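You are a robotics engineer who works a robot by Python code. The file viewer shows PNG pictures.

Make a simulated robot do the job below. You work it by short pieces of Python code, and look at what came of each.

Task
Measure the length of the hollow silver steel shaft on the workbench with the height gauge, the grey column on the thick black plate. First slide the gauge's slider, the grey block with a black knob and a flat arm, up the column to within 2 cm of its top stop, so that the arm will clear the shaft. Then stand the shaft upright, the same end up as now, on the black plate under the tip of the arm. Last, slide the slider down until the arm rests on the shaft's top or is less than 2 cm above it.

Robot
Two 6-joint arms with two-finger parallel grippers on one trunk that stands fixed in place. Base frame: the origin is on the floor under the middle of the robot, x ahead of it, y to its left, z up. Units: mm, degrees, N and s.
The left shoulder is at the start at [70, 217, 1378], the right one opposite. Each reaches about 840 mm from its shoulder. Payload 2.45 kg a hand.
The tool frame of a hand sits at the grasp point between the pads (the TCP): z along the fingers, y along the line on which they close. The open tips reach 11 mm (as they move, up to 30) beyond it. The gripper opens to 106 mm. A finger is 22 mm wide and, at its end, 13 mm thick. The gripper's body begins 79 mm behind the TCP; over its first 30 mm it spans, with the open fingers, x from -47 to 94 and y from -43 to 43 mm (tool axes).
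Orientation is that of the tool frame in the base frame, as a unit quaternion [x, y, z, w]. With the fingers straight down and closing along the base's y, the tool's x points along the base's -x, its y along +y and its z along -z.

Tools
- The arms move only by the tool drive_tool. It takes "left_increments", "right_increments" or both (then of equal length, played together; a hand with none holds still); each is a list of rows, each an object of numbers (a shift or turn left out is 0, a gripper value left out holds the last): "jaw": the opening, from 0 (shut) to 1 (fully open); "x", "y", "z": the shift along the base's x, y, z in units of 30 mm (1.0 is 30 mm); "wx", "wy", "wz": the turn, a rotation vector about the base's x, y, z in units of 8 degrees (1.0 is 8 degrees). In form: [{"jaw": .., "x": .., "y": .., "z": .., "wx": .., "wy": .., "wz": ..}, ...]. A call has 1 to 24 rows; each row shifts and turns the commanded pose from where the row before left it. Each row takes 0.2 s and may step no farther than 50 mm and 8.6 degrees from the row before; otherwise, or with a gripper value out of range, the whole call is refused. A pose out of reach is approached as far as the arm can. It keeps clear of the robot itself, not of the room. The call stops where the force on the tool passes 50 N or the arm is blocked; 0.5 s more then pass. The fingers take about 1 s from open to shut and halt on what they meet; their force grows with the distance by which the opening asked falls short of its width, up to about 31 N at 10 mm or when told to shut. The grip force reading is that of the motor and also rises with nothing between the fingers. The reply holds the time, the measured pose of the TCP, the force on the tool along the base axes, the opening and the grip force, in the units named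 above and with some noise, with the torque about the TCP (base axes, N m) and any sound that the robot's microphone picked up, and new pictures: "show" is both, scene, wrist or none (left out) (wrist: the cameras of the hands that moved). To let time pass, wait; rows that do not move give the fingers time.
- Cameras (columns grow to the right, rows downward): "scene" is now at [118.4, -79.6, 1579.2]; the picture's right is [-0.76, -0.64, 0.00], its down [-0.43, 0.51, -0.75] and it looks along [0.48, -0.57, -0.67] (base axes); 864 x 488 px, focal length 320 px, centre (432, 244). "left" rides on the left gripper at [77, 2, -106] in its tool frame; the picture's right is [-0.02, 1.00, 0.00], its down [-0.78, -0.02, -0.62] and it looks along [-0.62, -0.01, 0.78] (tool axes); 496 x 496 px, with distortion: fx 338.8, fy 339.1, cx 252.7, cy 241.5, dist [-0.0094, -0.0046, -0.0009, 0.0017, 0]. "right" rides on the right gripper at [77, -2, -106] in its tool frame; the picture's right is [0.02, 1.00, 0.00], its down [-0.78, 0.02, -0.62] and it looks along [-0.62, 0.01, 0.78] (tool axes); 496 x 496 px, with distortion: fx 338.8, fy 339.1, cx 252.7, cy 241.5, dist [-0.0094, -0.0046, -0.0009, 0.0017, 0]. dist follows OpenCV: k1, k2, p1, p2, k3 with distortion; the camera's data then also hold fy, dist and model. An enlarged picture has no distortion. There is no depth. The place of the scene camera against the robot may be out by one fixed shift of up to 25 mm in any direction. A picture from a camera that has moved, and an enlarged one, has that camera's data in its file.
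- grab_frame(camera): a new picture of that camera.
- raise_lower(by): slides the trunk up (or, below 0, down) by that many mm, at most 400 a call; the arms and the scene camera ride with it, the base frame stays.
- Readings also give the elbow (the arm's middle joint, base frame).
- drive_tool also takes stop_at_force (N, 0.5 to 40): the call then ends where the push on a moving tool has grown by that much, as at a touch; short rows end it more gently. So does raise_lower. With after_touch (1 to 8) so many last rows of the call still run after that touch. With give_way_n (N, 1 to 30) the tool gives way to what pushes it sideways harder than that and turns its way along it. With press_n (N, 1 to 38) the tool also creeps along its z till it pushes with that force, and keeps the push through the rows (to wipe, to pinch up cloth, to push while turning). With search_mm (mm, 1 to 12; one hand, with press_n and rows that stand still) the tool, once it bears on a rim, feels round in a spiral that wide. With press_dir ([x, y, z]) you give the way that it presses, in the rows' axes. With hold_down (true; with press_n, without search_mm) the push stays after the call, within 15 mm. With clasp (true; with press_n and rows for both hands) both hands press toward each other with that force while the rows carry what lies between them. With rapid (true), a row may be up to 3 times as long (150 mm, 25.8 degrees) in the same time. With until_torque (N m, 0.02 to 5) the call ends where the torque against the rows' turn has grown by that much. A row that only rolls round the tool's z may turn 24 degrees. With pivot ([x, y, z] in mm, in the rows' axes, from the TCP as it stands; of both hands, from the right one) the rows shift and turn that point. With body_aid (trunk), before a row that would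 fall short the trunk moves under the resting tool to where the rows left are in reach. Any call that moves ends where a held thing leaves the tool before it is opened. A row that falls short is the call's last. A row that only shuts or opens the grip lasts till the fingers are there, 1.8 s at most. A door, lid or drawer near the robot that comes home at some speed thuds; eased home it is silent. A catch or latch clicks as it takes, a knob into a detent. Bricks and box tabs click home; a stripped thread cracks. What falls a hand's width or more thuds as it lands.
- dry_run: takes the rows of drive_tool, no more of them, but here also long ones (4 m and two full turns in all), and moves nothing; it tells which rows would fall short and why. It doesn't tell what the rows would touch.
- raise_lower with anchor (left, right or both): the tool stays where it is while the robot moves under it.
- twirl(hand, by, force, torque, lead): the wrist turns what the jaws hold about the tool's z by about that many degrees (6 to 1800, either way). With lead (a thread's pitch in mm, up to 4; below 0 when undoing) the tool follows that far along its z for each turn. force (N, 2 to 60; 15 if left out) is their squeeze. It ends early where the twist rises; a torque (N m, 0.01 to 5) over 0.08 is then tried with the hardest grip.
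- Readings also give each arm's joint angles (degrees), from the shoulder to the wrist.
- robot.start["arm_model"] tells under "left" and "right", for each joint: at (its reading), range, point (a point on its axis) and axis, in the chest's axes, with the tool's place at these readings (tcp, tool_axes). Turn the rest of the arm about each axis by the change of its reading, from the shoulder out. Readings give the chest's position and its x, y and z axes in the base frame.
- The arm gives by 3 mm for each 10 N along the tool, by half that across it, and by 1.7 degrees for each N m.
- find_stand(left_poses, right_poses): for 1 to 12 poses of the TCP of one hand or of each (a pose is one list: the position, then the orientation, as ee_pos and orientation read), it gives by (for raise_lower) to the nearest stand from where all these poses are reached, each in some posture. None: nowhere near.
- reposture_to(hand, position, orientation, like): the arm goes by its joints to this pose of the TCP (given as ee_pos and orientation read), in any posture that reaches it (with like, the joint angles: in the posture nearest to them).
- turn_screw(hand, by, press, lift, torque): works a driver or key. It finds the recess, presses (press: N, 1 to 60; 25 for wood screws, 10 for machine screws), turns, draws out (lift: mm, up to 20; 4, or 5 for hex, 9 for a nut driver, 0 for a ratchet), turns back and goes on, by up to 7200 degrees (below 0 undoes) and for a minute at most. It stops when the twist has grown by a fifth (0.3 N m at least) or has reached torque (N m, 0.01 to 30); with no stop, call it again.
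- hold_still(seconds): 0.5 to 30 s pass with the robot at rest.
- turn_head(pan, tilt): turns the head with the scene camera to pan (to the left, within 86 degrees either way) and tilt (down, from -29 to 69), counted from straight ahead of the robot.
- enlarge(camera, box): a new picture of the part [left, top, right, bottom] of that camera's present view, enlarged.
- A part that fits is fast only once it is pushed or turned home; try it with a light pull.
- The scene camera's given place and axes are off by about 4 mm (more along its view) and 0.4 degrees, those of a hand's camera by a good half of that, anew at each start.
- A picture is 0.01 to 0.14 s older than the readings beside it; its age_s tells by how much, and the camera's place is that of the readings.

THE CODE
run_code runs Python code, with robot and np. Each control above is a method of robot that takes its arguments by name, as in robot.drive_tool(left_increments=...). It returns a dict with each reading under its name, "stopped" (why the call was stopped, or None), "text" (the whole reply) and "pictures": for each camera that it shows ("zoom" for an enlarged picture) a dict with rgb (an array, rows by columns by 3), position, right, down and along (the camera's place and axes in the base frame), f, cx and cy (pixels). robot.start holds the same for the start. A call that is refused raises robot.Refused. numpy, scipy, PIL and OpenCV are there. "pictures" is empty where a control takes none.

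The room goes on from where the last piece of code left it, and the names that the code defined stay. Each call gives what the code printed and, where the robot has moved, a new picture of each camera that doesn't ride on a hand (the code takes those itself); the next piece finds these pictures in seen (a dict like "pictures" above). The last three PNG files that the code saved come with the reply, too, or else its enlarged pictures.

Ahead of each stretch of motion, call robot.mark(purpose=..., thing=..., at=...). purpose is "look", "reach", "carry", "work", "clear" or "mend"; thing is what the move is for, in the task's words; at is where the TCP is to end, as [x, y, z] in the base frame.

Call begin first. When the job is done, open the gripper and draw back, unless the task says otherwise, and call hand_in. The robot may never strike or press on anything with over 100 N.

Request:
begin()

```text
The code runs in /workdir/runs/start0.
time: 0.0
left_ee_pos: [307.8, 302.2, 1402.5]
left_orientation: [0.0, 1.0, 0.0, 0.0]
left_force: [0.2, 0.3, 1.0]
left_torque: [0.01, -0.02, -0.02]
left_width: 106.0
left_gripper_force: 0.0
left_joint angles: [25.0, 144.3, 0.0, 122.8, 148.1, -87.5, 18.4]
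left_elbow: [-3.9, 392.2, 1610.8]
right_ee_pos: [282.8, -333.6, 1403.9]
right_orientation: [0.0, 1.0, 0.0, 0.0]
right_force: [0.3, -0.1, 0.6]
right_torque: [0.03, -0.02, 0.02]
right_width: 106.0
right_gripper_force: 0.1
right_joint angles: [35.0, 124.3, 0.0, 124.3, 136.1, -102.3, 28.4]
right_elbow: [-2.2, -462.6, 1531.5]
trunk travel left (down, up): [-850.0, 90.0]
chest position: [2.0, -0.8, 1377.0]
chest axes: [[1.0, 0.0, -0.0011], [0.0, 1.0, 0.0003], [0.0011, -0.0003, 1.0]]
head pan, tilt: [-49.9, 41.6]
at 0 s; pictures: scene
```

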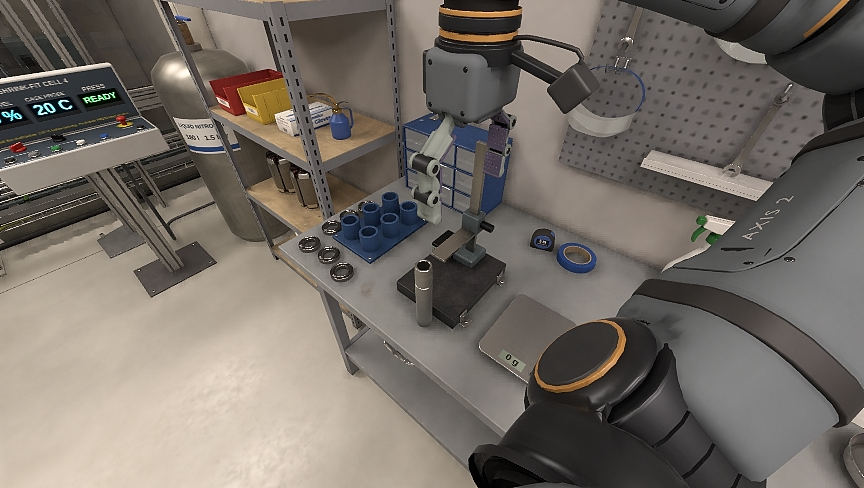

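```python
from PIL import Image
print({k:(v if k not in ('pictures',) else None) for k,v in robot.start.items()})
p=robot.start['pictures']['scene']
print({k:v for k,v in p.items() if k!='rgb'})
z=robot.enlarge(camera='scene',box=[370,120,550,340])
print({k:v for k,v in z['pictures']['zoom'].items() if k!='rgb'}, z['pictures']['zoom']['rgb'].shape)
Image.fromarray(z['pictures']['zoom']['rgb']).save('z1.png')
r=robot.grab_frame(camera='right')
print({k:v for k,v in r['pictures']['right'].items() if k!='rgb'})
Image.fromarray(r['pictures']['right']['rgb']).save('r.png')
l=robot.grab_frame(camera='left')
Image.fromarray(l['pictures']['left']['rgb']).save('l.png')
```

```text
{'stopped': None, 'text': 'time: 0.0\nleft_ee_pos: [307.8, 302.2, 1402.5]\nleft_orientation: [0.0, 1.0, 0.0, 0.0]\nleft_force: [0.2, 0.3, 1.0]\nleft_torque: [0.01, -0.02, -0.02]\nleft_width: 106.0\nleft_gripper_force: 0.0\nleft_joint angles: [25.0, 144.3, 0.0, 122.8, 148.1, -87.5, 18.4]\nleft_elbow: [-3.9, 392.2, 1610.8]\nright_ee_pos: [282.8, -333.6, 1403.9]\nright_orientation: [0.0, 1.0, 0.0, 0.0]\nright_force: [0.3, -0.1, 0.6]\nright_torque: [0.03, -0.02, 0.02]\nright_width: 106.0\nright_gripper_force: 0.1\nright_joint angles: [35.0, 124.3, 0.0, 124.3, 136.1, -102.3, 28.4]\nright_elbow: [-2.2, -462.6, 1531.5]\ntrunk travel left (down, up): [-850.0, 90.0]\nchest position: [2.0, -0.8, 1377.0]\nchest axes: [[1.0, 0.0, -0.0011], [0.0, 1.0, 0.0003], [0.0011, -0.0003, 1.0]]\nhead pan, tilt: [-49.9, 41.6]', 'time': 0.0, 'left_ee_pos': [307.8, 302.2, 1402.5], 'left_orientation': [0.0, 1.0, 0.0, 0.0], 'left_force': [0.2, 0.3, 1.0], 'left_torque': [0.01, -0.02, -0.02], 'left_width': 106.0, 'left_gripper_force': 0.0, 'left_joint angles': [25.0, 144.3, 0.0, 122.8, 148.1, -87.5, 18.4], 'left_elbow': [-3.9, 392.2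, 1610.8], 'right_ee_pos': [282.8, -333.6, 1403.9], 'right_orientation': [0.0, 1.0, 0.0, 0.0], 'right_force': [0.3, -0.1, 0.6], 'right_torque': [0.03, -0.02, 0.02], 'right_width': 106.0, 'right_gripper_force': 0.1, 'right_joint angles': [35.0, 124.3, 0.0, 124.3, 136.1, -102.3, 28.4], 'right_elbow': [-2.2, -462.6, 1531.5], 'trunk travel left (down, up)': [-850.0, 90.0], 'chest position': [2.0, -0.8, 1377.0], 'chest axes': [[1.0, 0.0, -0.0011], [0.0, 1.0, 0.0003], [0.0011, -0.0003, 1.0]], 'head pan, tilt': [-49.9, 41.6], 'pictures': None, 'arm_model': {'left': {'at': [25.02, 144.31, 0.0, 122.8, 148.06, -87.51, 18.44], 'range': [[-66.0, 170.0], [-23.0, 147.0], [0.0, 0.0], [2.0, 144.0], [-164.0, 164.0], [-115.0, 55.0], [-172.0, 172.0]], 'point': [[68.5, 148.0, 0.5], [68.5, 217.0, 0.5], [37.8, 269.1, 66.1], [-7.1, 390.7, 231.9], [96.6, 372.6, 252.6], [304.4, 303.3, 243.4], [304.5, 303.3, 188.4]], 'axis': [[0.0, -1.0, 0.0003], [0.9057, 0.0001, 0.4239], [0.0, 0.0, 0.0], [0.2473, 0.8121, -0.5286], [-0.9478, 0.316, 0.0421], [-0.3163, -0.9487, 0.0], [-0.0014, 0.0004, 1.0]], 'slides': [False, False, False, False, False, False, False], 'tcp': [304.7, 303.3, 26.4], 'tool_axes': [[-1.0, -0.0001, -0.0014], [-0.0001, 1.0, -0.0004], [0.0014, -0.0004, -1.0]]}, 'right': {'at': [35.02, 124.33, 0.0, 124.26, 136.07, -102.3, 28.37], 'range': [[-66.0, 170.0], [-23.0, 147.0], [0.0, 0.0], [2.0, 144.0], [-164.0, 164.0], [-115.0, 55.0], [-172.0, 172.0]], 'point': [[68.5, -147.3, 0.6], [68.5, -216.3, 0.6], [39.6, -290.0, 41.8], [-3.7, -462.0, 155.0], [90.6, -434.3, 198.0], [278.9, -332.3, 245.2], [279.0, -332.4, 190.2]], 'axis': [[0.0, -1.0, 0.0003], [-0.8184, -0.0001, -0.5747], [0.0, 0.0, 0.0], [-0.4746, 0.5641, 0.6757], [0.8588, 0.465, 0.2151], [0.4756, -0.8797, 0.0025], [0.0031, -0.0012, -1.0]],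 'slides': [False, False, False, False, False, False, False], 'tcp': [279.5, -332.6, 28.2], 'tool_axes': [[-1.0, -0.0005, -0.0031], [-0.0005, 1.0, -0.0012], [0.0031, -0.0012, -1.0]]}}}
{'position': array([ 118.4,  -79.6, 1579.2]), 'right': array([-7.645e-01, -6.446e-01,  7.000e-04]), 'down': array([-0.4291,  0.5082, -0.7468]), 'along': array([ 0.481 , -0.5712, -0.6651]), 'f': 320.0, 'cx': 432.0, 'cy': 244.0, 'age_s': 0.091}
{'position': array([ 118.4,  -79.6, 1579.2]), 'right': array([-7.645e-01, -6.446e-01,  7.000e-04]), 'down': array([-0.4291,  0.5082, -0.7468]), 'along': array([ 0.481 , -0.5712, -0.6651]), 'f': 709.8, 'cx': 369.9, 'cy': 275.1, 'age_s': 0.091} (488, 864, 3)
{'position': array([ 205.2, -335.4, 1509.3]), 'right': array([-2.180e-02,  9.998e-01, -7.000e-04]), 'down': array([0.7828, 0.0175, 0.6221]), 'along': array([ 0.6219,  0.013 , -0.783 ]), 'f': 338.8, 'cx': 252.7, 'cy': 241.5, 'fy': 339.1, 'dist': array([-0.0094, -0.0046, -0.0009,  0.0017,  0.    ]), 'model': 'radial', 'age_s': 0.078}
at 0 s; pictures: z1.png, r.png, l.png
```

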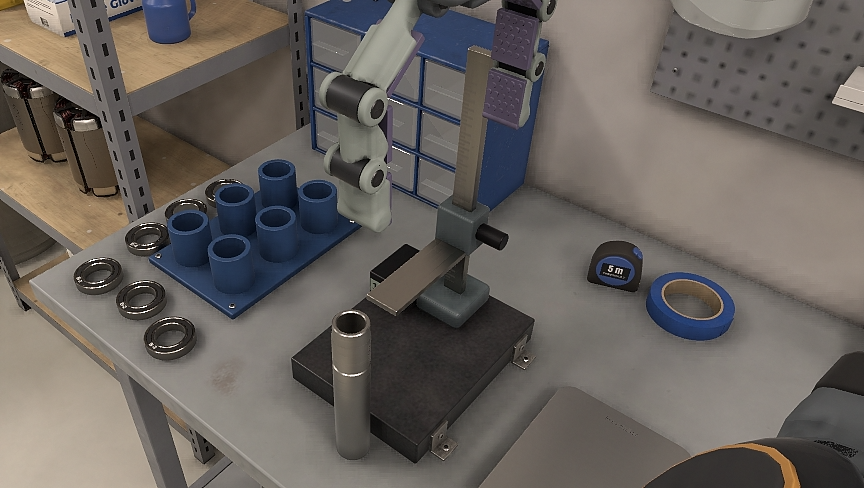

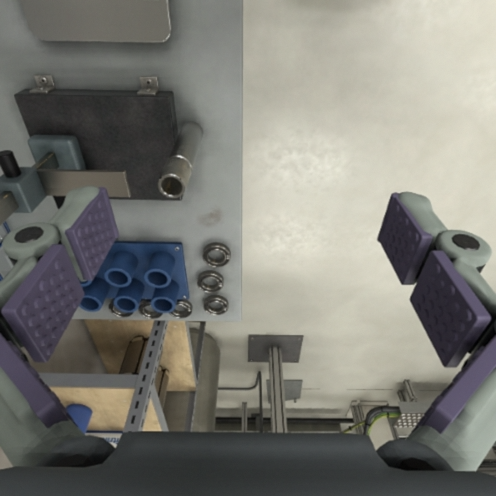

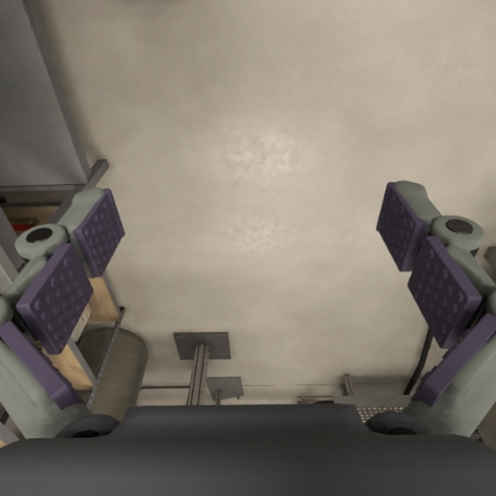

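```python
import cv2
S={}
def zoom(cam,box,name,save=True):
    z=robot.enlarge(camera=cam,box=box)['pictures']['zoom']
    S[name]=z
    if save: Image.fromarray(z['rgb']).save(name+'.png')
    print(name,z['rgb'].shape,z['f'],z['cx'],z['cy'])
    return z
zoom('scene',[390,225,510,335],'a1')
zoom('scene',[425,135,515,275],'a2')
zoom('right',[0,60,220,230],'a3')
```

```text
a1 (488, 864, 3) 1419.5 352.1 84.3
a2 (488, 864, 3) 1115.4 299.5 379.9
a3 (496, 496, 3) 750.8 568.4 463.9
at 0 s; pictures: a1.png, a2.png, a3.png
```

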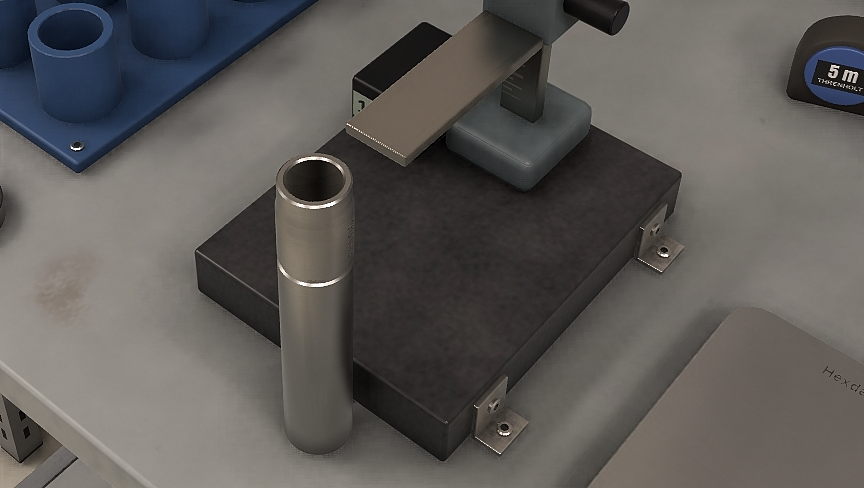

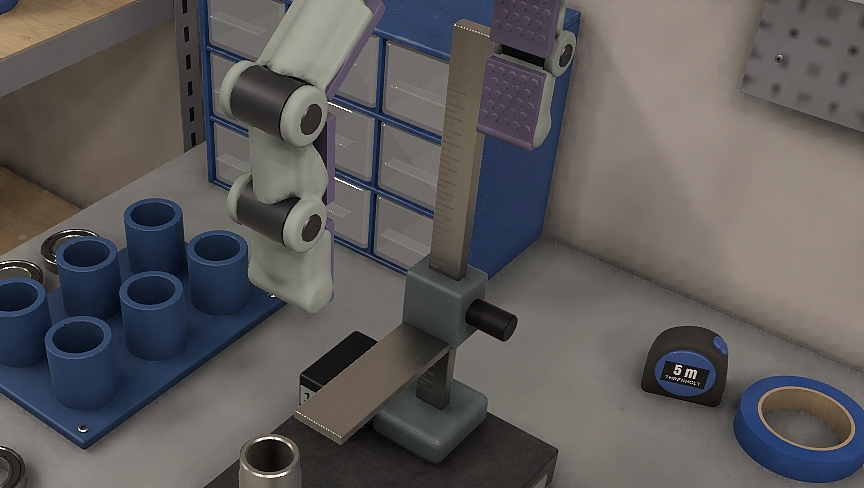

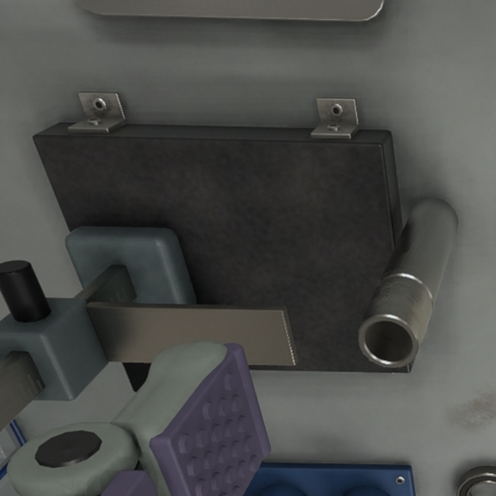

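```python
def ray(c,u,v):
    if 'dist' in c and c.get('dist') is not None and np.any(c['dist']):
        K=np.array([[c['f'],0,c['cx']],[0,c['fy'],c['cy']],[0,0,1.]])
        x,y=cv2.undistortPoints(np.array([[[u,v]]],float),K,np.array(c['dist'],float))[0,0]
    else:
        x=(u-c['cx'])/c['f']; y=(v-c['cy'])/c.get('fy',c['f'])
    d=np.array(c['along'])+x*np.array(c['right'])+y*np.array(c['down'])
    return np.array(c['position'],float),d/np.linalg.norm(d)
def tri(*obs):
    A=np.zeros((3,3));b=np.zeros(3);R=[]
    for n,u,v in obs:
        o,d=ray(S[n],u,v);M=np.eye(3)-np.outer(d,d);A+=M;b+=M@o;R.append((o,M))
    p=np.linalg.solve(A,b)
    return p.round(1),[round(float(np.linalg.norm(M@(p-o))),1) for o,M in R]
def onz(n,u,v,z):
    o,d=ray(S[n],u,v);return (o+d*(z-o[2])/d[2]).round(1)
def onp(n,u,v,ax,val):
    o,d=ray(S[n],u,v);return (o+d*(val-o[ax])/d[ax]).round(1)
def proj(n,p):
    c=S[n];q=np.array(p,float)-c['position'];z=q@c['along']
    return np.array([c['cx']+c['f']*(q@c['right'])/z,c['cy']+c.get('fy',c['f'])*(q@c['down'])/z]).round(1)
print('shaft top',tri(('a1',314,181),('a3',388,340)))
print('plate -x+y',tri(('a1',445,424),('a3',385,143)))
print('plate -x-y',tri(('a1',682,173),('a3',34,138)))
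print('plate +x+y',tri(('a1',196,251),('a3',409,372)))
print('tip -x',tri(('a1',406,160),('a3',285,309)))
print('tip +x',tri(('a1',347,124),('a3',294,364)))
print('knob',tri(('a2',510,327),('a3',13,266)))
print('bolt1',tri(('a1',504,429),('a3',337,109)))
print('bolt2',tri(('a1',664,251),('a3',99,103)))
print('arm root -x',tri(('a2',448,345),('a3',88,305)))
print('arm root +x',tri(('a2',404,322),('a3',108,361)))
```

```text
shaft top (array([ 454.2, -449.9, 1068.4]), [1.0, 1.0])
plate -x+y (array([ 376.3, -471.5,  907.7]), [3.3, 3.3])
plate -x-y (array([ 385.2, -753.8,  884.2]), [3.4, 3.4])
plate +x+y (array([ 584.4, -479. ,  896.6]), [0.6, 0.6])
tip -x (array([ 461.2, -535.4, 1014. ]), [1.1, 1.1])
tip +x (array([ 509.7, -540.4, 1009.2]), [0.6, 0.6])
knob (array([ 427. , -705.6, 1029.6]), [2.9, 2.9])
bolt1 (array([ 363.1, -515.5,  866.7]), [3.7, 3.7])
bolt2 (array([ 366.1, -708.3,  856.5]), [4.7, 4.7])
arm root -x (array([ 469.4, -685.8, 1001. ]), [2.6, 2.6])
arm root +x (array([ 518.5, -691.5,  996.6]), [1.2, 1.2])
at 0 s; pictures: none, as the robot has not moved
```

```python
zoom('scene',[460,110,530,190],'b1')
zoom('right',[0,170,130,300],'b2')
zoom('scene',[430,195,510,275],'b3')
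```

```text
b1 (488, 864, 3) 1951.9 47.7 817.4
b2 (496, 496, 3) 1268.0 956.5 271.7
b3 (488, 864, 3) 1951.9 200.2 298.9
at 0 s; pictures: b1.png, b2.png, b3.png
```

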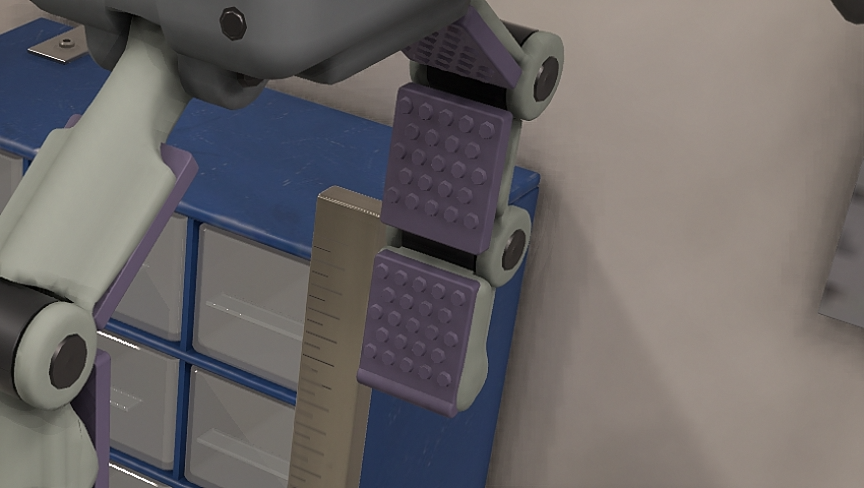

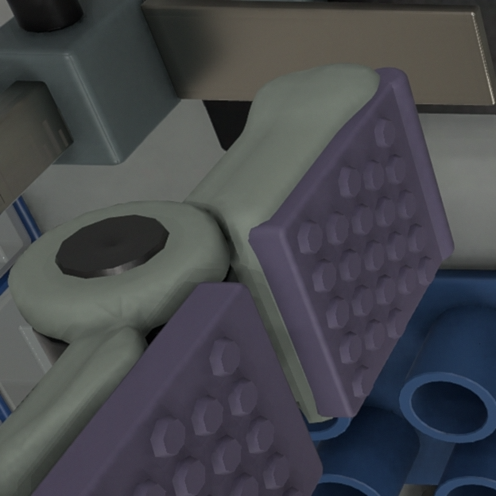

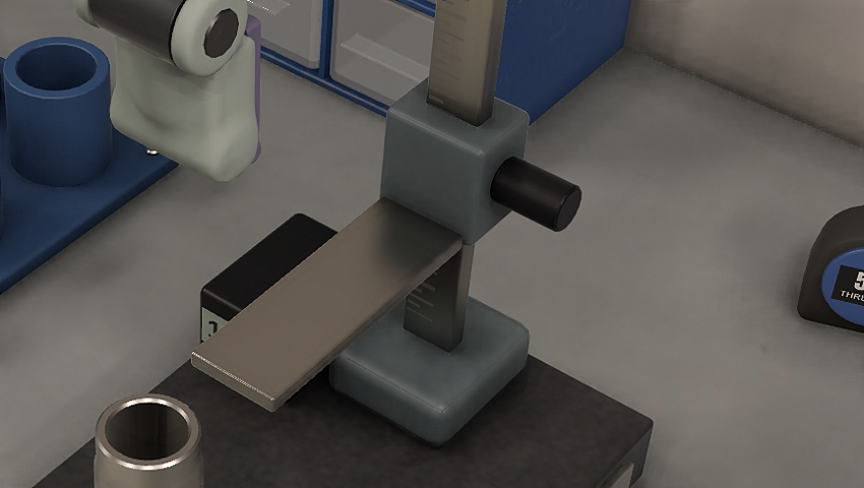

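```python
from scipy.optimize import least_squares
pad=[((456,298),(310,237)),((382,271),(363,386)),((444,380),(385,133)),((419,285),(337,314))]
P=[onp('b2',*b,1,-386.6) for a,b in pad];print(P)
pairs=[(('a1',314,181),('a3',388,340)),(('a1',445,424),('a3',385,143)),(('a1',682,173),('a3',34,138)),(('a1',196,251),('a3',409,372)),
(('a1',406,160),('a3',285,309)),(('a1',347,124),('a3',294,364)),(('a2',510,327),('a3',13,266)),(('a1',504,429),('a3',337,109)),(('a1',664,251),('a3',99,103)),(('a2',448,345),('a3',88,305)),(('a2',404,322),('a3',108,361))]
from scipy.spatial.transform import Rotation as Rot
def tri2(a,b,s,w):
    o1,d1=ray(S[a[0]],*a[1:]);o1=o1+s;d1=Rot.from_rotvec(w).apply(d1)
    o2,d2=ray(S[b[0]],*b[1:])
    n=np.cross(d1,d2);n/=np.linalg.norm(n)
    t=np.linalg.solve(np.c_[d1,-d2,n],o2-o1)
    return o2+t[1]*d2,t[2]
def res(x):
    s=x[:3];w=np.radians(x[3:]);r=[]
    for (a,b),p in zip(pad,P):
        o,d=ray(S['b1'],*a);o=o+s;d=Rot.from_rotvec(w).apply(d);r+=list(np.cross(d,p-o)/4)
    Q=[]
    for a,b in pairs:
        q,e=tri2(a,b,s,w);r.append(e/2);Q.append(q)
    r+=[(Q[1][2]-Q[2][2])/4,(Q[1][2]-Q[3][2])/4,(Q[7][2]-Q[8][2])/4,(Q[4][2]-Q[9][2])/4,(Q[5][2]-Q[10][2])/4]
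    r+=list(x[3:]/0.35)
    return np.array(r)
sol=least_squares(res,np.zeros(6));print(sol.x,res(sol.x).round(1))
for a,b in pairs: print(a,[np.round(v,1) for v in tri2(a,b,sol.x[:3],np.radians(sol.x[3:]))])
```

```text
[array([ 268.2, -386.6, 1427. ]), array([ 284.6, -386.6, 1427.2]), array([ 268.8, -386.6, 1410.2]), array([ 276.2, -386.6, 1427.2])]
[  0.4270072  -15.86502721   7.6799674   -0.1545588    0.11507807
  -0.21299756] [-0.1 -0.1  0.1 -0.1 -0.2  0.3  0.  -0.1  0.3 -0.1 -0.2  0.2 -0.3 -0.4
  0.9  0.   0.2  0.1 -0.  -0.3 -0.2 -0.4  0.1  0.8  1.3 -0.5 -0.2 -0.5
 -0.4  0.3 -0.6]
('a1', 314, 181) [array([ 424.1, -436.5, 1120.1]), np.float64(-0.6)]
('a1', 445, 424) [array([ 355.8, -458.3,  969.5]), np.float64(-0.8)]
('a1', 682, 173) [array([ 358.7, -699.7,  966.3]), np.float64(1.9)]
('a1', 196, 251) [array([ 541.9, -463.2,  964.3]), np.float64(0.0)]
('a1', 406, 160) [array([ 427.9, -510.3, 1076.3]), np.float64(0.5)]
('a1', 347, 124) [array([ 470.4, -514.4, 1072.6]), np.float64(0.2)]
('a2', 510, 327) [array([ 389.8, -648. , 1104.7]), np.float64(-0.1)]
('a1', 504, 429) [array([ 343.6, -497.8,  933.1]), np.float64(-0.5)]
('a1', 664, 251) [array([ 342.9, -664.9,  934.9]), np.float64(-0.4)]
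('a2', 448, 345) [array([ 427.5, -633.5, 1077.1]), np.float64(-0.7)]
('a2', 404, 322) [array([ 469.6, -637.1, 1074.7]), np.float64(0.2)]
at 0 s; pictures: none, as the robot has not moved
```

```python
for yy in (-386.6,-389,-391.4):
    P=[onp('b2',*b,1,yy) for a,b in pad];print(P, onp('b2',403,72,1,yy))
    sol=least_squares(res,np.zeros(6));print(sol.x.round(2),sol.cost)
    for a,b in pairs: print('  ',a,[np.round(v,1) for v in tri2(a,b,sol.x[:3],np.radians(sol.x[3:]))])
S['r0']=r['pictures']['right']; S['s0']=robot.start['pictures']['scene']
zoom('right',[366,170,496,300],'b4')
zoom('scene',[560,60,864,330],'b5')
```

```text
[array([ 268.2, -386.6, 1427. ]), array([ 284.6, -386.6, 1427.2]), array([ 268.8, -386.6, 1410.2]), array([ 276.2, -386.6, 1427.2])] [ 266.2 -386.6 1403.5]
[  0.43 -15.87   7.68  -0.15   0.12  -0.21] 2.6695875864003282
   ('a1', 314, 181) [array([ 424.1, -436.5, 1120.1]), np.float64(-0.6)]
   ('a1', 445, 424) [array([ 355.8, -458.3,  969.5]), np.float64(-0.8)]
   ('a1', 682, 173) [array([ 358.7, -699.7,  966.3]), np.float64(1.9)]
   ('a1', 196, 251) [array([ 541.9, -463.2,  964.3]), np.float64(0.0)]
   ('a1', 406, 160) [array([ 427.9, -510.3, 1076.3]), np.float64(0.5)]
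   ('a1', 347, 124) [array([ 470.4, -514.4, 1072.6]), np.float64(0.2)]
   ('a2', 510, 327) [array([ 389.8, -648. , 1104.7]), np.float64(-0.1)]
   ('a1', 504, 429) [array([ 343.6, -497.8,  933.1]), np.float64(-0.5)]
   ('a1', 664, 251) [array([ 342.9, -664.9,  934.9]), np.float64(-0.4)]
   ('a2', 448, 345) [array([ 427.5, -633.5, 1077.1]), np.float64(-0.7)]
   ('a2', 404, 322) [array([ 469.6, -637.1, 1074.7]), np.float64(0.2)]
[array([ 271.1, -389. , 1423.1]), array([ 288.3, -389. , 1423.4]), array([ 271.8, -389. , 1405.6]), array([ 279.5, -389. , 1423.3])] [ 269.1 -389.  1398.5]
[-3.21 -5.19 10.92 -0.17  0.12 -0.22] 2.8862052564480023
   ('a1', 314, 181) [array([ 433.8, -441. , 1102.8]), np.float64(-0.6)]
   ('a1', 445, 424) [array([ 362.5, -463.7,  945.7]), np.float64(-0.8)]
   ('a1', 682, 173) [array([ 365.5, -715.8,  942.4]), np.float64(2.0)]
   ('a1', 196, 251) [array([ 556.7, -468.8,  940.3]), np.float64(0.0)]
   ('a1', 406, 160) [array([ 437.8, -518. , 1057.1]), np.float64(0.5)]
   ('a1', 347, 124) [array([ 482.2, -522.3, 1053.3]), np.float64(0.2)]
   ('a2', 510, 327) [array([ 397.9, -661.9, 1086.7]), np.float64(-0.1)]
   ('a1', 504, 429) [array([ 349.7, -504.9,  907.7]), np.float64(-0.6)]
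   ('a1', 664, 251) [array([ 348.9, -679.4,  909.6]), np.float64(-0.4)]
   ('a2', 448, 345) [array([ 437.3, -646.7, 1057.9]), np.float64(-0.7)]
   ('a2', 404, 322) [array([ 481.3, -650.5, 1055.5]), np.float64(0.3)]
[array([ 274.1, -391.4, 1419.2]), array([ 292. , -391.4, 1419.6]), array([ 274.8, -391.4, 1400.9]), array([ 282.9, -391.4, 1419.5])] [ 272.  -391.4 1393.6]
[-6.84  5.59 14.22 -0.18  0.13 -0.23] 3.123633810976888
   ('a1', 314, 181) [array([ 443.6, -445.6, 1085.4]), np.float64(-0.6)]
   ('a1', 445, 424) [array([ 369.2, -469.1,  921.7]), np.float64(-0.9)]
   ('a1', 682, 173) [array([ 372.3, -731.9,  918.3]), np.float64(2.1)]
   ('a1', 196, 251) [array([ 571.6, -474.5,  916.2]), np.float64(0.1)]
   ('a1', 406, 160) [array([ 447.7, -525.8, 1037.8]), np.float64(0.5)]
   ('a1', 347, 124) [array([ 494. , -530.3, 1033.8]), np.float64(0.3)]
   ('a2', 510, 327) [array([ 406.2, -675.8, 1068.6]), np.float64(-0.1)]
   ('a1', 504, 429) [array([ 355.8, -512.1,  882.1]), np.float64(-0.6)]
   ('a1', 664, 251) [array([ 355. , -694. ,  884.1]), np.float64(-0.4)]
   ('a2', 448, 345) [array([ 447.3, -660. , 1038.6]), np.float64(-0.8)]
   ('a2', 404, 322) [array([ 493.1, -663.9, 1036.1]), np.float64(0.3)]
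b4 (496, 496, 3) 1284.2 -429.2 271.8
b5 (488, 864, 3) 578.3 83.2 332.6
at 0 s; pictures: b4.png, b5.png
```

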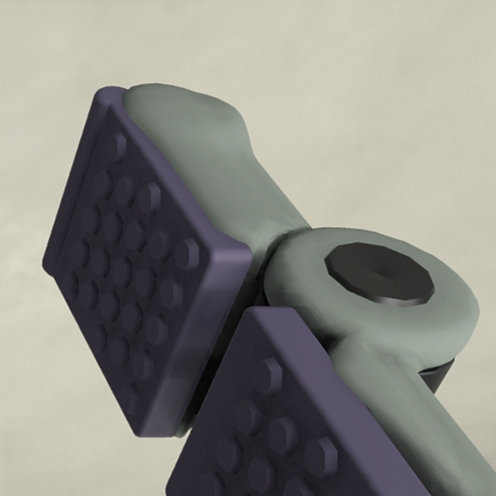

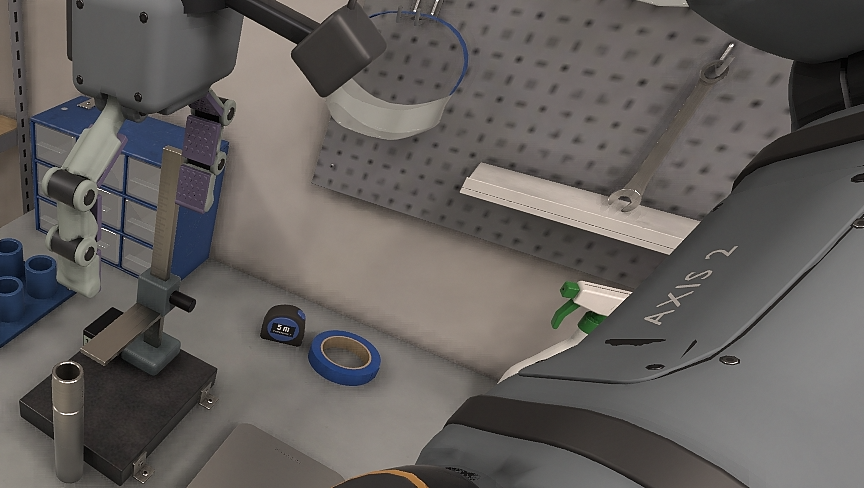

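```python
SH=sol.x[:3].copy();SW=np.radians(sol.x[3:])
def fix(c):
    c=dict(c);R=Rot.from_rotvec(SW)
    c['position']=np.array(c['position'])+SH
    for k in('right','down','along'): c[k]=R.apply(c[k])
    return c
for n in ['a1','a2','b1','b3','b5','s0']: S[n+'f']=fix(S[n])
print('shaft bottom front', onz('a1f',318,455,880), onz('a1f',318,430,880))
print('plate bottom corner', onp('a1f',445,461,0,369.5))
print('block top corners',onp('b3f',484,154,1,-660),onp('b3f',388,108,1,-662), onp('b3f',471,243,1,-660))
print('block top far', onz('b3f',530,114,onp('b3f',484,154,1,-660)[2]))
zt=onp('b3f',484,154,1,-660)[2]
print('col at block',onz('b3f',428,102,zt),onz('b3f',479,126,zt),onz('b3f',491,117,zt))
print('col top',onp('b1f',318,197,1,-674),onp('b1f',330,186,1,-684))
print('knob end', onp('b3f',569,208,1,-680), 'root',onp('b3f',505,180,1,-680))
print('wall/bench',onz('b5f',212,258,880),onz('b5f',480,375,880))
print('tape',onz('b5f',345,350,900),'measure',onz('b5f',283,340,880))
print('scale',onz('s0f',520,293,905),onz('s0f',478,346,905))
print('shelf at y=-850',onp('b5f',462,190,1,-830),onp('b5f',480,164,1,-900))
for yy in(-600,-700,-800): print('spray',onp('b5f',570,290,1,yy))
```

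```text
shaft bottom front [ 430.  -428.5  880. ] [ 441.3 -441.6  880. ]
plate bottom corner [ 369.5 -471.3  883.3]
block top corners [ 441.4 -660.  1088.7] [ 493.  -662.  1087.4] [ 442.3 -660.  1038.8]
block top far [ 442.1 -696.9 1088.7]
col at block [ 481.2 -675.5 1088.7] [ 454.2 -675.2 1088.7] [ 453.8 -684.1 1088.7]
col top [ 480.3 -674.  1283.6] [ 481.7 -684.  1284.1]
knob end [ 408.  -680.  1064.3] root [ 440.6 -680.  1063. ]
wall/bench [  566.6 -1059.9   880. ] [   31.3 -1048.4   880. ]
tape [ 230.1 -934.9  900. ] measure [ 330.9 -912.5  880. ]
scale [ 289.2 -670.6  905. ] [ 287.3 -459.9  905. ]
shelf at y=-850 [ 165.8 -830.  1271.5] [ 165.4 -900.  1278.5]
spray [  49.1 -600.  1317. ]
spray [  37.2 -700.  1264.5]
spray [  25.3 -800.  1211.9]
at 0 s; pictures: none, as the robot has not moved
```

```python
def Rp(p,yaw=0):
    p=np.radians(p);z=np.array([np.cos(p),0,-np.sin(p)]);y=np.array([0,1.,0]);x=np.cross(y,z)
    return Rot.from_euler('z',yaw,degrees=True)*Rot.from_matrix(np.c_[x,y,z])
def row(dp,dR=None,jaw=None):
    d={'x':float(dp[0]/30),'y':float(dp[1]/30),'z':float(dp[2]/30)}
    if dR is not None:
        w=dR.as_rotvec(degrees=True)/8; d.update(wx=float(w[0]),wy=float(w[1]),wz=float(w[2]))
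    if jaw is not None: d['jaw']=float(jaw)
    return d
cur_p=np.array(robot.start['right_ee_pos']);cur_R=Rot.from_quat(robot.start['right_orientation'])
for p in (30,40,50):
    R=Rp(p)
    W=[(360,-679,1115),(407,-679,1075),(407,-679,1270),(350,-679,1300),(360,-445,1100),(432,-445,1050),(432,-445,1100),(458,-545,1100)]
    rows=[];pp=cur_p;RR=cur_R
    for w in W:
        rows.append(row(np.array(w)-pp,R*RR.inv()));pp=np.array(w);RR=R
    print(p,robot.dry_run(right_increments=rows)['text'])
print(robot.find_stand(right_poses=[list(w)+list(Rp(40).as_quat()) for w in W])['text'])
```

```text
30 right hand would fall short: row 1, 2, 3, 4, 5, 6, 7, 8 (row 1: joint 5 at its end (1 is at the shoulder); short by 438.0 mm and 58.0 degrees; the last pose is in reach with the trunk moved by -500.0 mm; with body_aid the robot looks for a place from which the rows are in reach)
40 right hand would fall short: row 1, 2, 3, 4, 5, 6, 7, 8 (row 1: joint 5 at its end (1 is at the shoulder); short by 437.0 mm and 48.0 degrees; the last pose is in reach with the trunk moved by -450.0 mm; with body_aid the robot looks for a place from which the rows are in reach)
50 right hand would fall short: row 1, 2, 3, 4, 5, 6, 7, 8 (row 1: joint 5 at its end (1 is at the shoulder); short by 435.0 mm and 38.0 degrees; the last pose is in reach with the trunk moved by -400.0 mm; with body_aid the robot looks for a place from which the rows are in reach)
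by: None
at 0 s; pictures: scene
```

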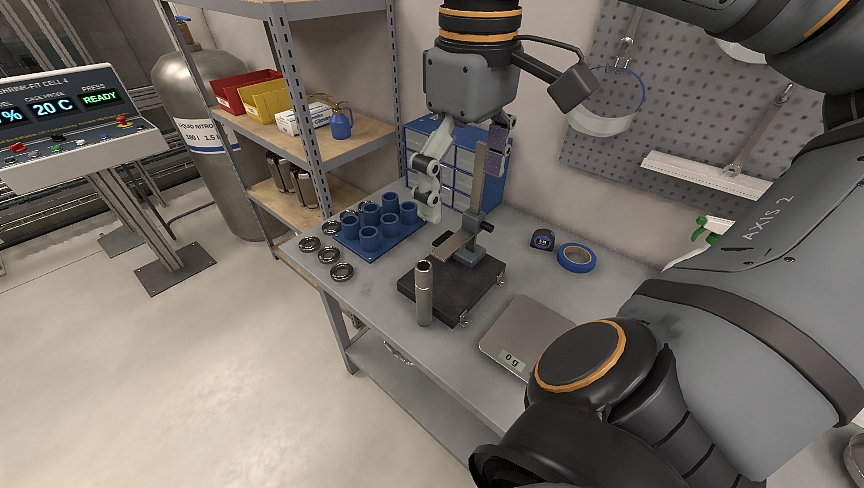

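```python
M=robot.start['arm_model']['right']
AT=np.array(M['at']);PT=np.array(M['point']);AX=np.array(M['axis']);RG=np.array(M['range'])
TC=np.array(M['tcp']);TA=np.array(M['tool_axes']).T
CH0=np.array(robot.start['chest position'])
def rotm(a,t):
    a=a/np.linalg.norm(a);K=np.array([[0,-a[2],a[1]],[a[2],0,-a[0]],[-a[1],a[0],0]]);return np.eye(3)+np.sin(t)*K+(1-np.cos(t))*K@K
IDX=[0,1,3,4,5,6]
def fk(q,dz=0,full=False):
    R=np.eye(3);t=np.zeros(3);pts=[];axs=[]
    for k,i in enumerate(IDX):
        pts.append(R@PT[i]+t);axs.append(R@AX[i])
        Ri=rotm(AX[i],np.radians(q[k]-AT[i]));t=t+R@(PT[i]-Ri@PT[i]);R=R@Ri
    off=CH0+[1.3,0,dz]
    if full: return R@TC+t+off,R@TA,np.array(pts)+off,np.array(axs)
    return R@TC+t+off,R@TA
LO=RG[IDX,0];HI=RG[IDX,1]
def ik(p,R,q0,dz=0,lim=True,it=60):
    q=np.array(q0,float);Rm=R.as_matrix()
    for _ in range(it):
        pp,RR,pts,axs=fk(q,dz,True)
        e=np.r_[(p-pp)/200,Rot.from_matrix(Rm@RR.T).as_rotvec()]
        if np.linalg.norm(e)<1e-4: break
        J=np.array([np.r_[np.cross(a,pp-c)/200,a] for a,c in zip(axs,pts)]).T
        dq=J.T@np.linalg.solve(J@J.T+1e-3*np.eye(6),e)
        dq=np.degrees(dq);m=np.abs(dq).max()
        if m>20: dq*=20/m
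        q+=dq
        if lim: q=np.clip(q,LO,HI)
    return q,np.linalg.norm(e)
q0=AT[IDX]
print(fk(q0,0,True))
rng=np.random.default_rng(0)
def allik(p,R,dz,n=25):
    out=[]
    for i in range(n):
        q,e=ik(np.array(p,float),R,q0 if i==0 else rng.uniform(LO,HI),dz)
        if e<2e-3 and not any(np.abs(q-o).max()<3 for o in out): out.append(q)
    return out
for dz in (0,-200,-400):
    for w in W[1:3]+W[5:6]:
        print(dz,w,[(q.round(),fk(q,dz,True)[2][2].round()) for q in allik(w,Rp(40),dz,15)])
```

```text
(array([ 282.8, -333.4, 1405.2]), array([[-1.0e+00, -5.0e-04,  3.1e-03],
       [-5.0e-04,  1.0e+00, -1.2e-03],
       [-3.1e-03, -1.2e-03, -1.0e+00]]), array([[ 7.1800e+01, -1.4810e+02,  1.3776e+03],
       [ 7.1800e+01, -2.1710e+02,  1.3776e+03],
       [-4.0000e-01, -4.6280e+02,  1.5320e+03],
       [ 9.3900e+01, -4.3510e+02,  1.5750e+03],
       [ 2.8220e+02, -3.3310e+02,  1.6222e+03],
       [ 2.8230e+02, -3.3320e+02,  1.5672e+03]]), array([[ 0.000e+00, -1.000e+00,  3.000e-04],
       [-8.184e-01, -1.000e-04, -5.747e-01],
       [-4.746e-01,  5.641e-01,  6.757e-01],
       [ 8.588e-01,  4.650e-01,  2.151e-01],
       [ 4.756e-01, -8.797e-01,  2.500e-03],
       [ 3.100e-03, -1.200e-03, -1.000e+00]]))
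0 (407, -679, 1075) []
0 (407, -679, 1270) []
0 (432, -445, 1050) []
-200 (407, -679, 1075) []
-200 (407, -679, 1270) []
-200 (432, -445, 1050) []
-400 (407, -679, 1075) []
-400 (407, -679, 1270) []
-400 (432, -445, 1050) []
at 0 s; pictures: none, as the robot has not moved
```

```python
def Rknob(p,s):
    p=np.radians(p);s=np.radians(s)
    z0=np.array([0,-np.cos(p),-np.sin(p)]);x0=np.array([-1.,0,0])
    y=np.cross(z0,x0);z=np.cos(s)*z0+np.sin(s)*np.array([1.,0,0]);x=np.cross(y,z)
    return Rot.from_matrix(np.c_[x,y,z])
def Rsh(p,yaw,up=True):
    R=Rp(p,yaw)
    return R*Rot.from_euler('z',180,degrees=True) if up else R
KN=np.array([423,-679,1064.])
def show(p,R,dz,n=14):
    return [list(q.round().astype(int).tolist())+['el',fk(q,dz,True)[2][2].round().astype(int).tolist()] for q in allik(p,R,dz,n)]
for dz in (0,-150):
  for p,s in ((40,0),(40,20),(55,15)):
    R=Rknob(p,s);z=R.as_matrix()[:,2]
    print('knob',dz,p,s)
    for h in (0,190): print('    ',h,show(KN-15*z+[0,0,h],R,dz))
```

```text
knob 0 40 0
     0 [[0, 60, 90, 10, -90, 0, 'el', [101, -475, 1229]], [-50, 120, 90, 58, -60, 42, 'el', [204, -475, 1450]]]
     190 []
knob 0 40 20
     0 []
     190 []
knob 0 55 15
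     0 []
     190 []
knob -150 40 0
     0 []
     190 [[0, 122, 89, 72, -90, -1, 'el', [101, -470, 1384]]]
knob -150 40 20
     0 []
     190 []
knob -150 55 15
     0 []
     190 [[23, 103, 87, 69, -93, -16, 'el', [72, -507, 1302]], [48, 77, 87, 38, -113, -30, 'el', [143, -507, 1204]]]
at 0 s; pictures: none, as the robot has not moved
```

```python
for dz in (0,-150):
  for p,yaw in ((20,-90),(35,-90),(35,-60),(45,-70)):
    R=Rsh(p,yaw,False);z=R.as_matrix()[:,2]
    print('shaft',dz,p,yaw)
    for g in ([443,-445,1030],[470,-545,1070]): print('    ',show(np.array(g)-12*z,R,dz))
```

```text
shaft 0 20 -90
     [[4, 2, 96, -68, -94, 81, 'el', [120, -230, 1083]]]
     [[10, 21, 92, -49, -95, 79, 'el', [149, -324, 1109]]]
shaft 0 35 -90
     [[5, 9, 103, -47, -102, 76, 'el', [128, -265, 1088]]]
     [[12, 29, 96, -27, -103, 77, 'el', [155, -361, 1129]]]
shaft 0 35 -60
     [[-14, 25, 121, -27, -85, 68, 'el', [35, -341, 1108]]]
     [[-13, 58, 114, 1, -82, 84, 'el', [65, -470, 1218]], [-47, 122, 114, 30, -65, 141, 'el', [207, -470, 1463]]]
shaft 0 45 -70
     [[-5, 25, 117, -18, -99, 70, 'el', [80, -345, 1107]]]
     [[-1, 51, 108, 8, -93, 79, 'el', [99, -450, 1192]], [-45, 129, 108, 53, -57, 136, 'el', [225, -449, 1488]]]
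shaft -150 20 -90
     [[12, 4, 113, -70, -103, 56, 'el', [164, -237, 944]]]
     [[20, 28, 106, -45, -108, 60, 'el', [188, -358, 991]]]
shaft -150 35 -90
     []
     [[-33, 144, 105, 80, -74, 134, 'el', [228, -391, 1414]]]
shaft -150 35 -60
     [[-1, 46, 135, -5, -110, 69, 'el', [99, -433, 1022]], [-26, 134, 135, 49, -76, 140, 'el', [189, -432, 1399]]]
     []
shaft -150 45 -70
     [[-24, 142, 128, 71, -65, 137, 'el', [196, -399, 1430]]]
     [[-12, 113, 115, 60, -79, 107, 'el', [124, -492, 1334]], [13, 67, 115, 27, -108, 78, 'el', [126, -492, 1123]]]
at 0 s; pictures: none, as the robot has not moved
```

```python
def allik2(p,R,dz):
    out=[]
    for a in (-20,40):
      for b in (45,135):
        for (c,d) in ((0,-80),(80,-80),(0,40),(-100,-60)):
            q,e=ik(np.array(p,float),R,[a,b,100,c,d,0],dz,lim=False,it=40)
            q=(q+180)%360-180
            if e<2e-3 and not any(np.abs(q-o).max()<3 for o in out): out.append(q)
    return out
def marg(q): return min((q-LO).min(),(HI-q).min())
def show2(p,R,dz,m=-15):
    return [(q.round().astype(int).tolist(),round(marg(q))) for q in allik2(p,R,dz) if marg(q)>m]
for p,s in ((40,0),(25,0),(55,0),(40,-10)):
    R=Rknob(p,s);z=R.as_matrix()[:,2]
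    print('knob',p,s)
    for h in (-90,0,100,190,300,400,500): print('    ',h,show2(KN-15*z+[0,0,h],R,0))
```

```text
knob 40 0
     -90 [([3, 46, 78, -4, -80, -1], 35), ([-75, 134, 78, -115, 46, -124], -9), ([-75, 134, 78, 65, -46, 56], -9)]
     0 [([0, 60, 90, 10, -90, 0], 25), ([-50, 120, 90, -122, 61, -138], -6), ([-50, 120, 90, 58, -60, 42], 16)]
     100 [([-19, 101, 97, 48, -82, 20], 33), ([-2, 79, 97, 30, -95, 5], 20)]
     190 []
     300 [([1, 115, 93, 65, -92, 2], 23), ([41, 65, 93, 8, -118, -34], -3)]
     400 [([-2, 131, 81, 81, -87, -7], 16), ([69, 49, 81, -22, -119, -60], -4)]
     500 [([-8, 143, 62, 95, -87, -22], 4), ([96, 37, 62, -45, -112, -72], 3)]
knob 25 0
     -90 [([3, 38, 75, -28, -78, 4], 37)]
     0 [([0, 49, 89, -15, -89, 0], 26), ([-63, 131, 89, -127, 67, -120], -12), ([-63, 131, 89, 53, -67, 60], 3)]
     100 [([-1, 66, 99, 1, -99, 1], 16), ([-36, 114, 99, 43, -82, 40], 30)]
     190 [([-10, 98, 103, 33, -97, 16], 18), ([2, 82, 103, 17, -103, 2], 12)]
     300 [([0, 108, 101, 44, -98, 7], 17), ([27, 72, 101, 5, -112, -24], 3)]
     400 [([1, 126, 93, 61, -92, 2], 21), ([55, 54, 93, -21, -113, -53], 2)]
     500 [([-2, 140, 79, 75, -86, -9], 7), ([80, 40, 79, -42, -106, -71], 9)]
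knob 55 0
     -90 [([4, 54, 76, 19, -80, -7], 35), ([-67, 126, 76, -98, 37, -149], -1), ([-67, 126, 76, 83, -37, 31], -1)]
     0 [([1, 68, 85, 33, -87, -3], 28), ([-40, 112, 85, 72, -57, 20], 26), ([-40, 112, 85, -108, 57, -160], -2)]
     100 [([-6, 93, 90, 57, -85, 3], 30), ([-2, 87, 90, 52, -89, 1], 26)]
     190 [([0, 102, 88, 67, -89, -1], 26), ([21, 78, 88, 41, -106, -14], 9)]
     300 [([-3, 120, 80, 86, -87, -8], 27), ([56, 60, 80, 7, -123, -42], -8)]
     400 [([-8, 134, 65, 101, -88, -20], 13), ([84, 46, 65, -24, -123, -63], -8)]
     500 [([-22, 146, 33, 115, -95, -39], 1), ([-50, 147, -11, 128, -105, -59], -13), ([116, 34, 33, -47, -113, -66], 2)]
knob 40 -10
     -90 [([14, 40, 67, -13, -87, -7], 28), ([-81, 140, 67, -92, 49, -138], -15), ([-81, 140, 67, 88, -49, 42], -15)]
     0 [([13, 49, 80, -4, -98, -10], 17), ([-60, 131, 80, -101, 60, -143], -5), ([-60, 131, 80, 79, -60, 37], 6)]
     100 [([18, 57, 87, 3, -109, -15], 6), ([-38, 123, 87, 73, -75, 26], 24)]
     190 [([30, 59, 88, 0, -116, -26], -1), ([-23, 121, 88, 72, -84, 16], 26)]
     300 [([-14, 128, 83, 79, -89, 4], 19), ([52, 52, 83, -18, -121, -47], -6)]
     400 [([-14, 138, 71, 89, -91, -8], 9), ([75, 42, 71, -40, -117, -63], -2)]
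     500 [([-20, 147, 49, 98, -93, -25], 0), ([101, 33, 49, -57, -110, -68], 5)]
at 0 s; pictures: none, as the robot has not moved
```

```python
KN=np.array([420,-679,1064.])
def sol_(p,R,dz,seed):
    q,e=ik(np.array(p,float),R,seed,dz,lim=False,it=60)
    return (q.round().astype(int).tolist() if e<2e-3 else None)
print('elbow down')
for dz in (0,50,85):
  for p,s in ((35,0),(35,-4),(40,0),(40,-4)):
    R=Rknob(p,s);z=R.as_matrix()[:,2]
    print(dz,p,s,[sol_(KN-15*z+[0,0,h],R,dz,[5,45,90,0,-90,0]) for h in (0,100,195)])
print('elbow up')
for dz in (-120,-180,-240):
  for p,s in ((40,0),(40,-4),(45,-4)):
    R=Rknob(p,s);z=R.as_matrix()[:,2]
    print(dz,p,s,[sol_(KN-15*z+[0,0,h],R,dz,[-10,125,90,70,-85,10]) for h in (0,100,195)])
print('shaft')
for dz,seed in ((85,[0,30,100,-30,-90,70]),(-180,[-24,135,128,71,-65,137])):
  for p,yaw in ((25,-90),(25,-70),(25,-50),(35,-70),(35,-50)):
    R=Rsh(p,yaw,False);z=R.as_matrix()[:,2]
    print(dz,p,yaw,[sol_(np.array(g)-12*z,R,dz,seed) for g in ([443,-445,1030],[470,-545,1070])])
```

```text
elbow down
0 35 0 [[-1, 58, 91, 3, -90, 1], [-4, 78, 99, 23, -96, 6], None]
0 35 -4 [[4, 53, 87, -3, -94, -3], [6, 66, 95, 11, -103, -4], [17, 72, 97, 15, -110, -12]]
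0 40 0 [[-1, 61, 91, 11, -90, 1], [-6, 84, 97, 34, -92, 9], None]
0 40 -4 [[5, 56, 87, 5, -94, -4], [7, 69, 94, 18, -102, -4], [20, 72, 95, 19, -111, -14]]
50 35 0 [[0, 50, 85, -5, -85, 0], [-2, 67, 96, 12, -94, 3], None]
50 35 -4 [[5, 46, 81, -9, -88, -3], [5, 60, 92, 4, -99, -4], [10, 70, 97, 15, -106, -6]]
50 40 0 [[0, 53, 85, 3, -85, 0], [-3, 71, 95, 21, -93, 4], None]
50 40 -4 [[5, 49, 81, -1, -88, -4], [5, 63, 91, 12, -98, -4], [11, 72, 95, 21, -106, -7]]
85 35 0 [[2, 45, 79, -10, -80, 1], [-2, 60, 92, 5, -92, 2], [-4, 81, 99, 26, -96, 7]]
85 35 -4 [[6, 42, 75, -14, -83, -2], [4, 55, 89, 0, -95, -3], [7, 67, 96, 12, -103, -5]]
85 40 0 [[1, 48, 80, -2, -81, -1], [-2, 64, 92, 14, -91, 2], [-9, 90, 98, 39, -90, 12]]
85 40 -4 [[6, 45, 76, -6, -84, -3], [5, 58, 88, 7, -95, -4], [8, 70, 94, 19, -103, -5]]
elbow up
-120 40 0 [None, [9, 90, 98, 40, -102, -2], [2, 116, 92, 66, -92, 0]]
-120 40 -4 [[-23, 109, 95, 58, -82, 21], [-8, 110, 94, 60, -91, 10], [-5, 122, 88, 72, -90, 2]]
-120 45 -4 [[-20, 108, 92, 62, -81, 16], [-7, 111, 91, 66, -89, 6], [-5, 124, 84, 79, -89, -2]]
-180 40 0 [None, [3, 109, 95, 59, -94, 2], [0, 126, 85, 77, -89, -5]]
-180 40 -4 [[-12, 108, 95, 58, -89, 13], [-5, 117, 91, 68, -91, 5], [-5, 130, 82, 81, -89, -4]]
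-180 45 -4 [[-11, 108, 92, 63, -88, 10], [-5, 119, 88, 74, -90, 2], [-6, 132, 77, 87, -89, -8]]
-240 40 0 [[5, 99, 97, 50, -97, 2], [1, 121, 89, 71, -91, -1], [-3, 135, 76, 86, -87, -12]]
-240 40 -4 [[-7, 112, 93, 63, -91, 8], [-5, 126, 86, 76, -90, 0], [-7, 138, 72, 88, -89, -12]]
-240 45 -4 [[-6, 114, 90, 69, -90, 5], [-6, 127, 82, 82, -89, -4], [-9, 139, 67, 95, -89, -17]]
shaft
85 25 -90 [[4, 3, 84, -62, -89, 92], [10, 19, 81, -47, -88, 88]]
85 25 -70 [[-10, 7, 98, -58, -72, 83], [-5, 27, 96, -37, -74, 83]]
85 25 -50 [[-22, 17, 107, -48, -56, 80], [-20, 42, 103, -27, -58, 86]]
85 35 -70 [[-9, 12, 103, -41, -78, 77], [-4, 33, 98, -21, -79, 79]]
85 35 -50 [[-21, 24, 111, -29, -63, 72], [-19, 50, 105, -8, -62, 81]]
-180 25 -90 [[-39, 174, 116, 95, -70, 154], [-34, 149, 107, 76, -80, 139]]
-180 25 -70 [[-33, 162, 131, 66, -72, 159], [-19, 120, 122, 43, -87, 124]]
-180 25 -50 [None, None]
-180 35 -70 [[-25, 152, 131, 69, -68, 146], [-12, 115, 119, 52, -84, 113]]
-180 35 -50 [None, None]
at 0 s; pictures: none, as the robot has not moved
```

```python
RK=Rknob(37,-4);zK=RK.as_matrix()[:,2]
KN=np.array([419,-679,1064.])
PRE=KN-(15+160)*zK
qpre,e=ik(PRE,RK,[5,45,90,0,-90,0],85);print(PRE,qpre.round(1),e)
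for t in np.linspace(0,1,11):
    q=q0+(qpre-q0)*t;p,R,pts,_=fk(q,85,True)
    print(round(t,1),p.round(),'z',R[:,2].round(2),'el',pts[2].round(),'wr',pts[4].round(),'cam',(p+R@[100,0,-106]).round())
```

```text
[ 431.20738291 -539.57923704 1169.0610806 ] [   7.2   35.5  102.4  -19.1 -110.1  -10. ] 2.643639281951579e-05
0.0 [ 283. -333. 1490.] z [ 0. -0. -1.] el [  -0. -463. 1617.] wr [ 282. -333. 1707.] cam [ 182. -333. 1596.]
0.1 [ 326. -373. 1473.] z [ 0.09 -0.09 -0.99] el [  29. -486. 1587.] wr [ 306. -354. 1688.] cam [ 217. -370. 1569.]
0.2 [ 367. -410. 1452.] z [ 0.17 -0.17 -0.97] el [  56. -502. 1551.] wr [ 331. -373. 1663.] cam [ 251. -403. 1540.]
0.3 [ 404. -444. 1427.] z [ 0.23 -0.25 -0.94] el [  80. -512. 1512.] wr [ 355. -389. 1631.] cam [ 283. -431. 1507.]
0.4 [ 435. -475. 1398.] z [ 0.26 -0.34 -0.9 ] el [ 101. -515. 1469.] wr [ 378. -402. 1594.] cam [ 311. -454. 1471.]
0.5 [ 458. -502. 1365.] z [ 0.27 -0.42 -0.87] el [ 118. -510. 1425.] wr [ 399. -411. 1552.] cam [ 333. -472. 1433.]
0.6 [ 472. -524. 1327.] z [ 0.25 -0.51 -0.82] el [ 130. -499. 1380.] wr [ 417. -415. 1506.] cam [ 348. -483. 1392.]
0.7 [ 475. -540. 1286.] z [ 0.2  -0.59 -0.78] el [ 138. -480. 1337.] wr [ 431. -412. 1456.] cam [ 356. -487. 1351.]
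0.8 [ 469. -549. 1245.] z [ 0.13 -0.67 -0.73] el [ 140. -456. 1296.] wr [ 441. -404. 1404.] cam [ 356. -483. 1310.]
0.9 [ 454. -549. 1205.] z [ 0.04 -0.74 -0.67] el [ 138. -425. 1259.] wr [ 446. -389. 1351.] cam [ 350. -471. 1271.]
1.0 [ 431. -540. 1169.] z [-0.07 -0.8  -0.6 ] el [ 132. -390. 1226.] wr [ 446. -367. 1299.] cam [ 339. -450. 1237.]
at 0 s; pictures: none, as the robot has not moved
```

```python
PRE=KN-(15+150)*zK
qpre,e=ik(PRE,RK,[5,45,90,0,-90,0],85);print(PRE,qpre.round(1))
def st(r):
    print('t',r['time'],'stopped',r['stopped'],'p',r['right_ee_pos'],'q',r['right_orientation'],'F',r['right_force'],'T',r['right_torque'],'w',r['right_width'],'g',r['right_gripper_force'],'J',r['right_joint angles'],'chest',r['chest position'])
    for l in r['text'].split('\n'):
        if not l.startswith(('left_','right_','time','chest','head','trunk')): print('  >',l)
robot.mark(purpose='reach',thing="the gauge's slider (black knob)",at=(KN-15*zK).round().tolist())
r=robot.raise_lower(by=85);st(r)
r=robot.reposture_to(hand='right',position=PRE.tolist(),orientation=RK.as_quat().tolist(),like=[qpre[0],qpre[1],0,*qpre[2:]]);st(r)
def grab(name,cam='right'):
    c=robot.grab_frame(camera=cam)['pictures'][cam];S[name]=c;Image.fromarray(c['rgb']).save(name+'.png');return c
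grab('r1')
```

```text
[ 430.50981817 -547.54613778 1163.05759028] [   6.6   36.7  101.2  -17.7 -108.7   -8.8]
t 1.6 stopped None p [282.4, -333.0, 1488.4] q [0.0, 1.0, 0.0, -0.001] F [-0.6, 0.4, -0.2] T [0.02, -0.03, -0.02] w 106.0 g 0.2 J [35.1, 123.8, 0.0, 124.4, 135.8, -102.5, 28.7] chest [1.4, -1.7, 1463.1]
t 6.0 stopped None p [430.9, -546.2, 1162.6] q [0.015, 0.895, -0.445, -0.033] F [0.4, 0.7, 0.1] T [0.02, -0.02, 0.0] w 106.0 g 0.0 J [6.9, 36.6, 0.0, 101.1, -17.8, -108.9, -9.0] chest [3.9, -0.1, 1463.2]
at 6 s; pictures: scene, r1.png
```

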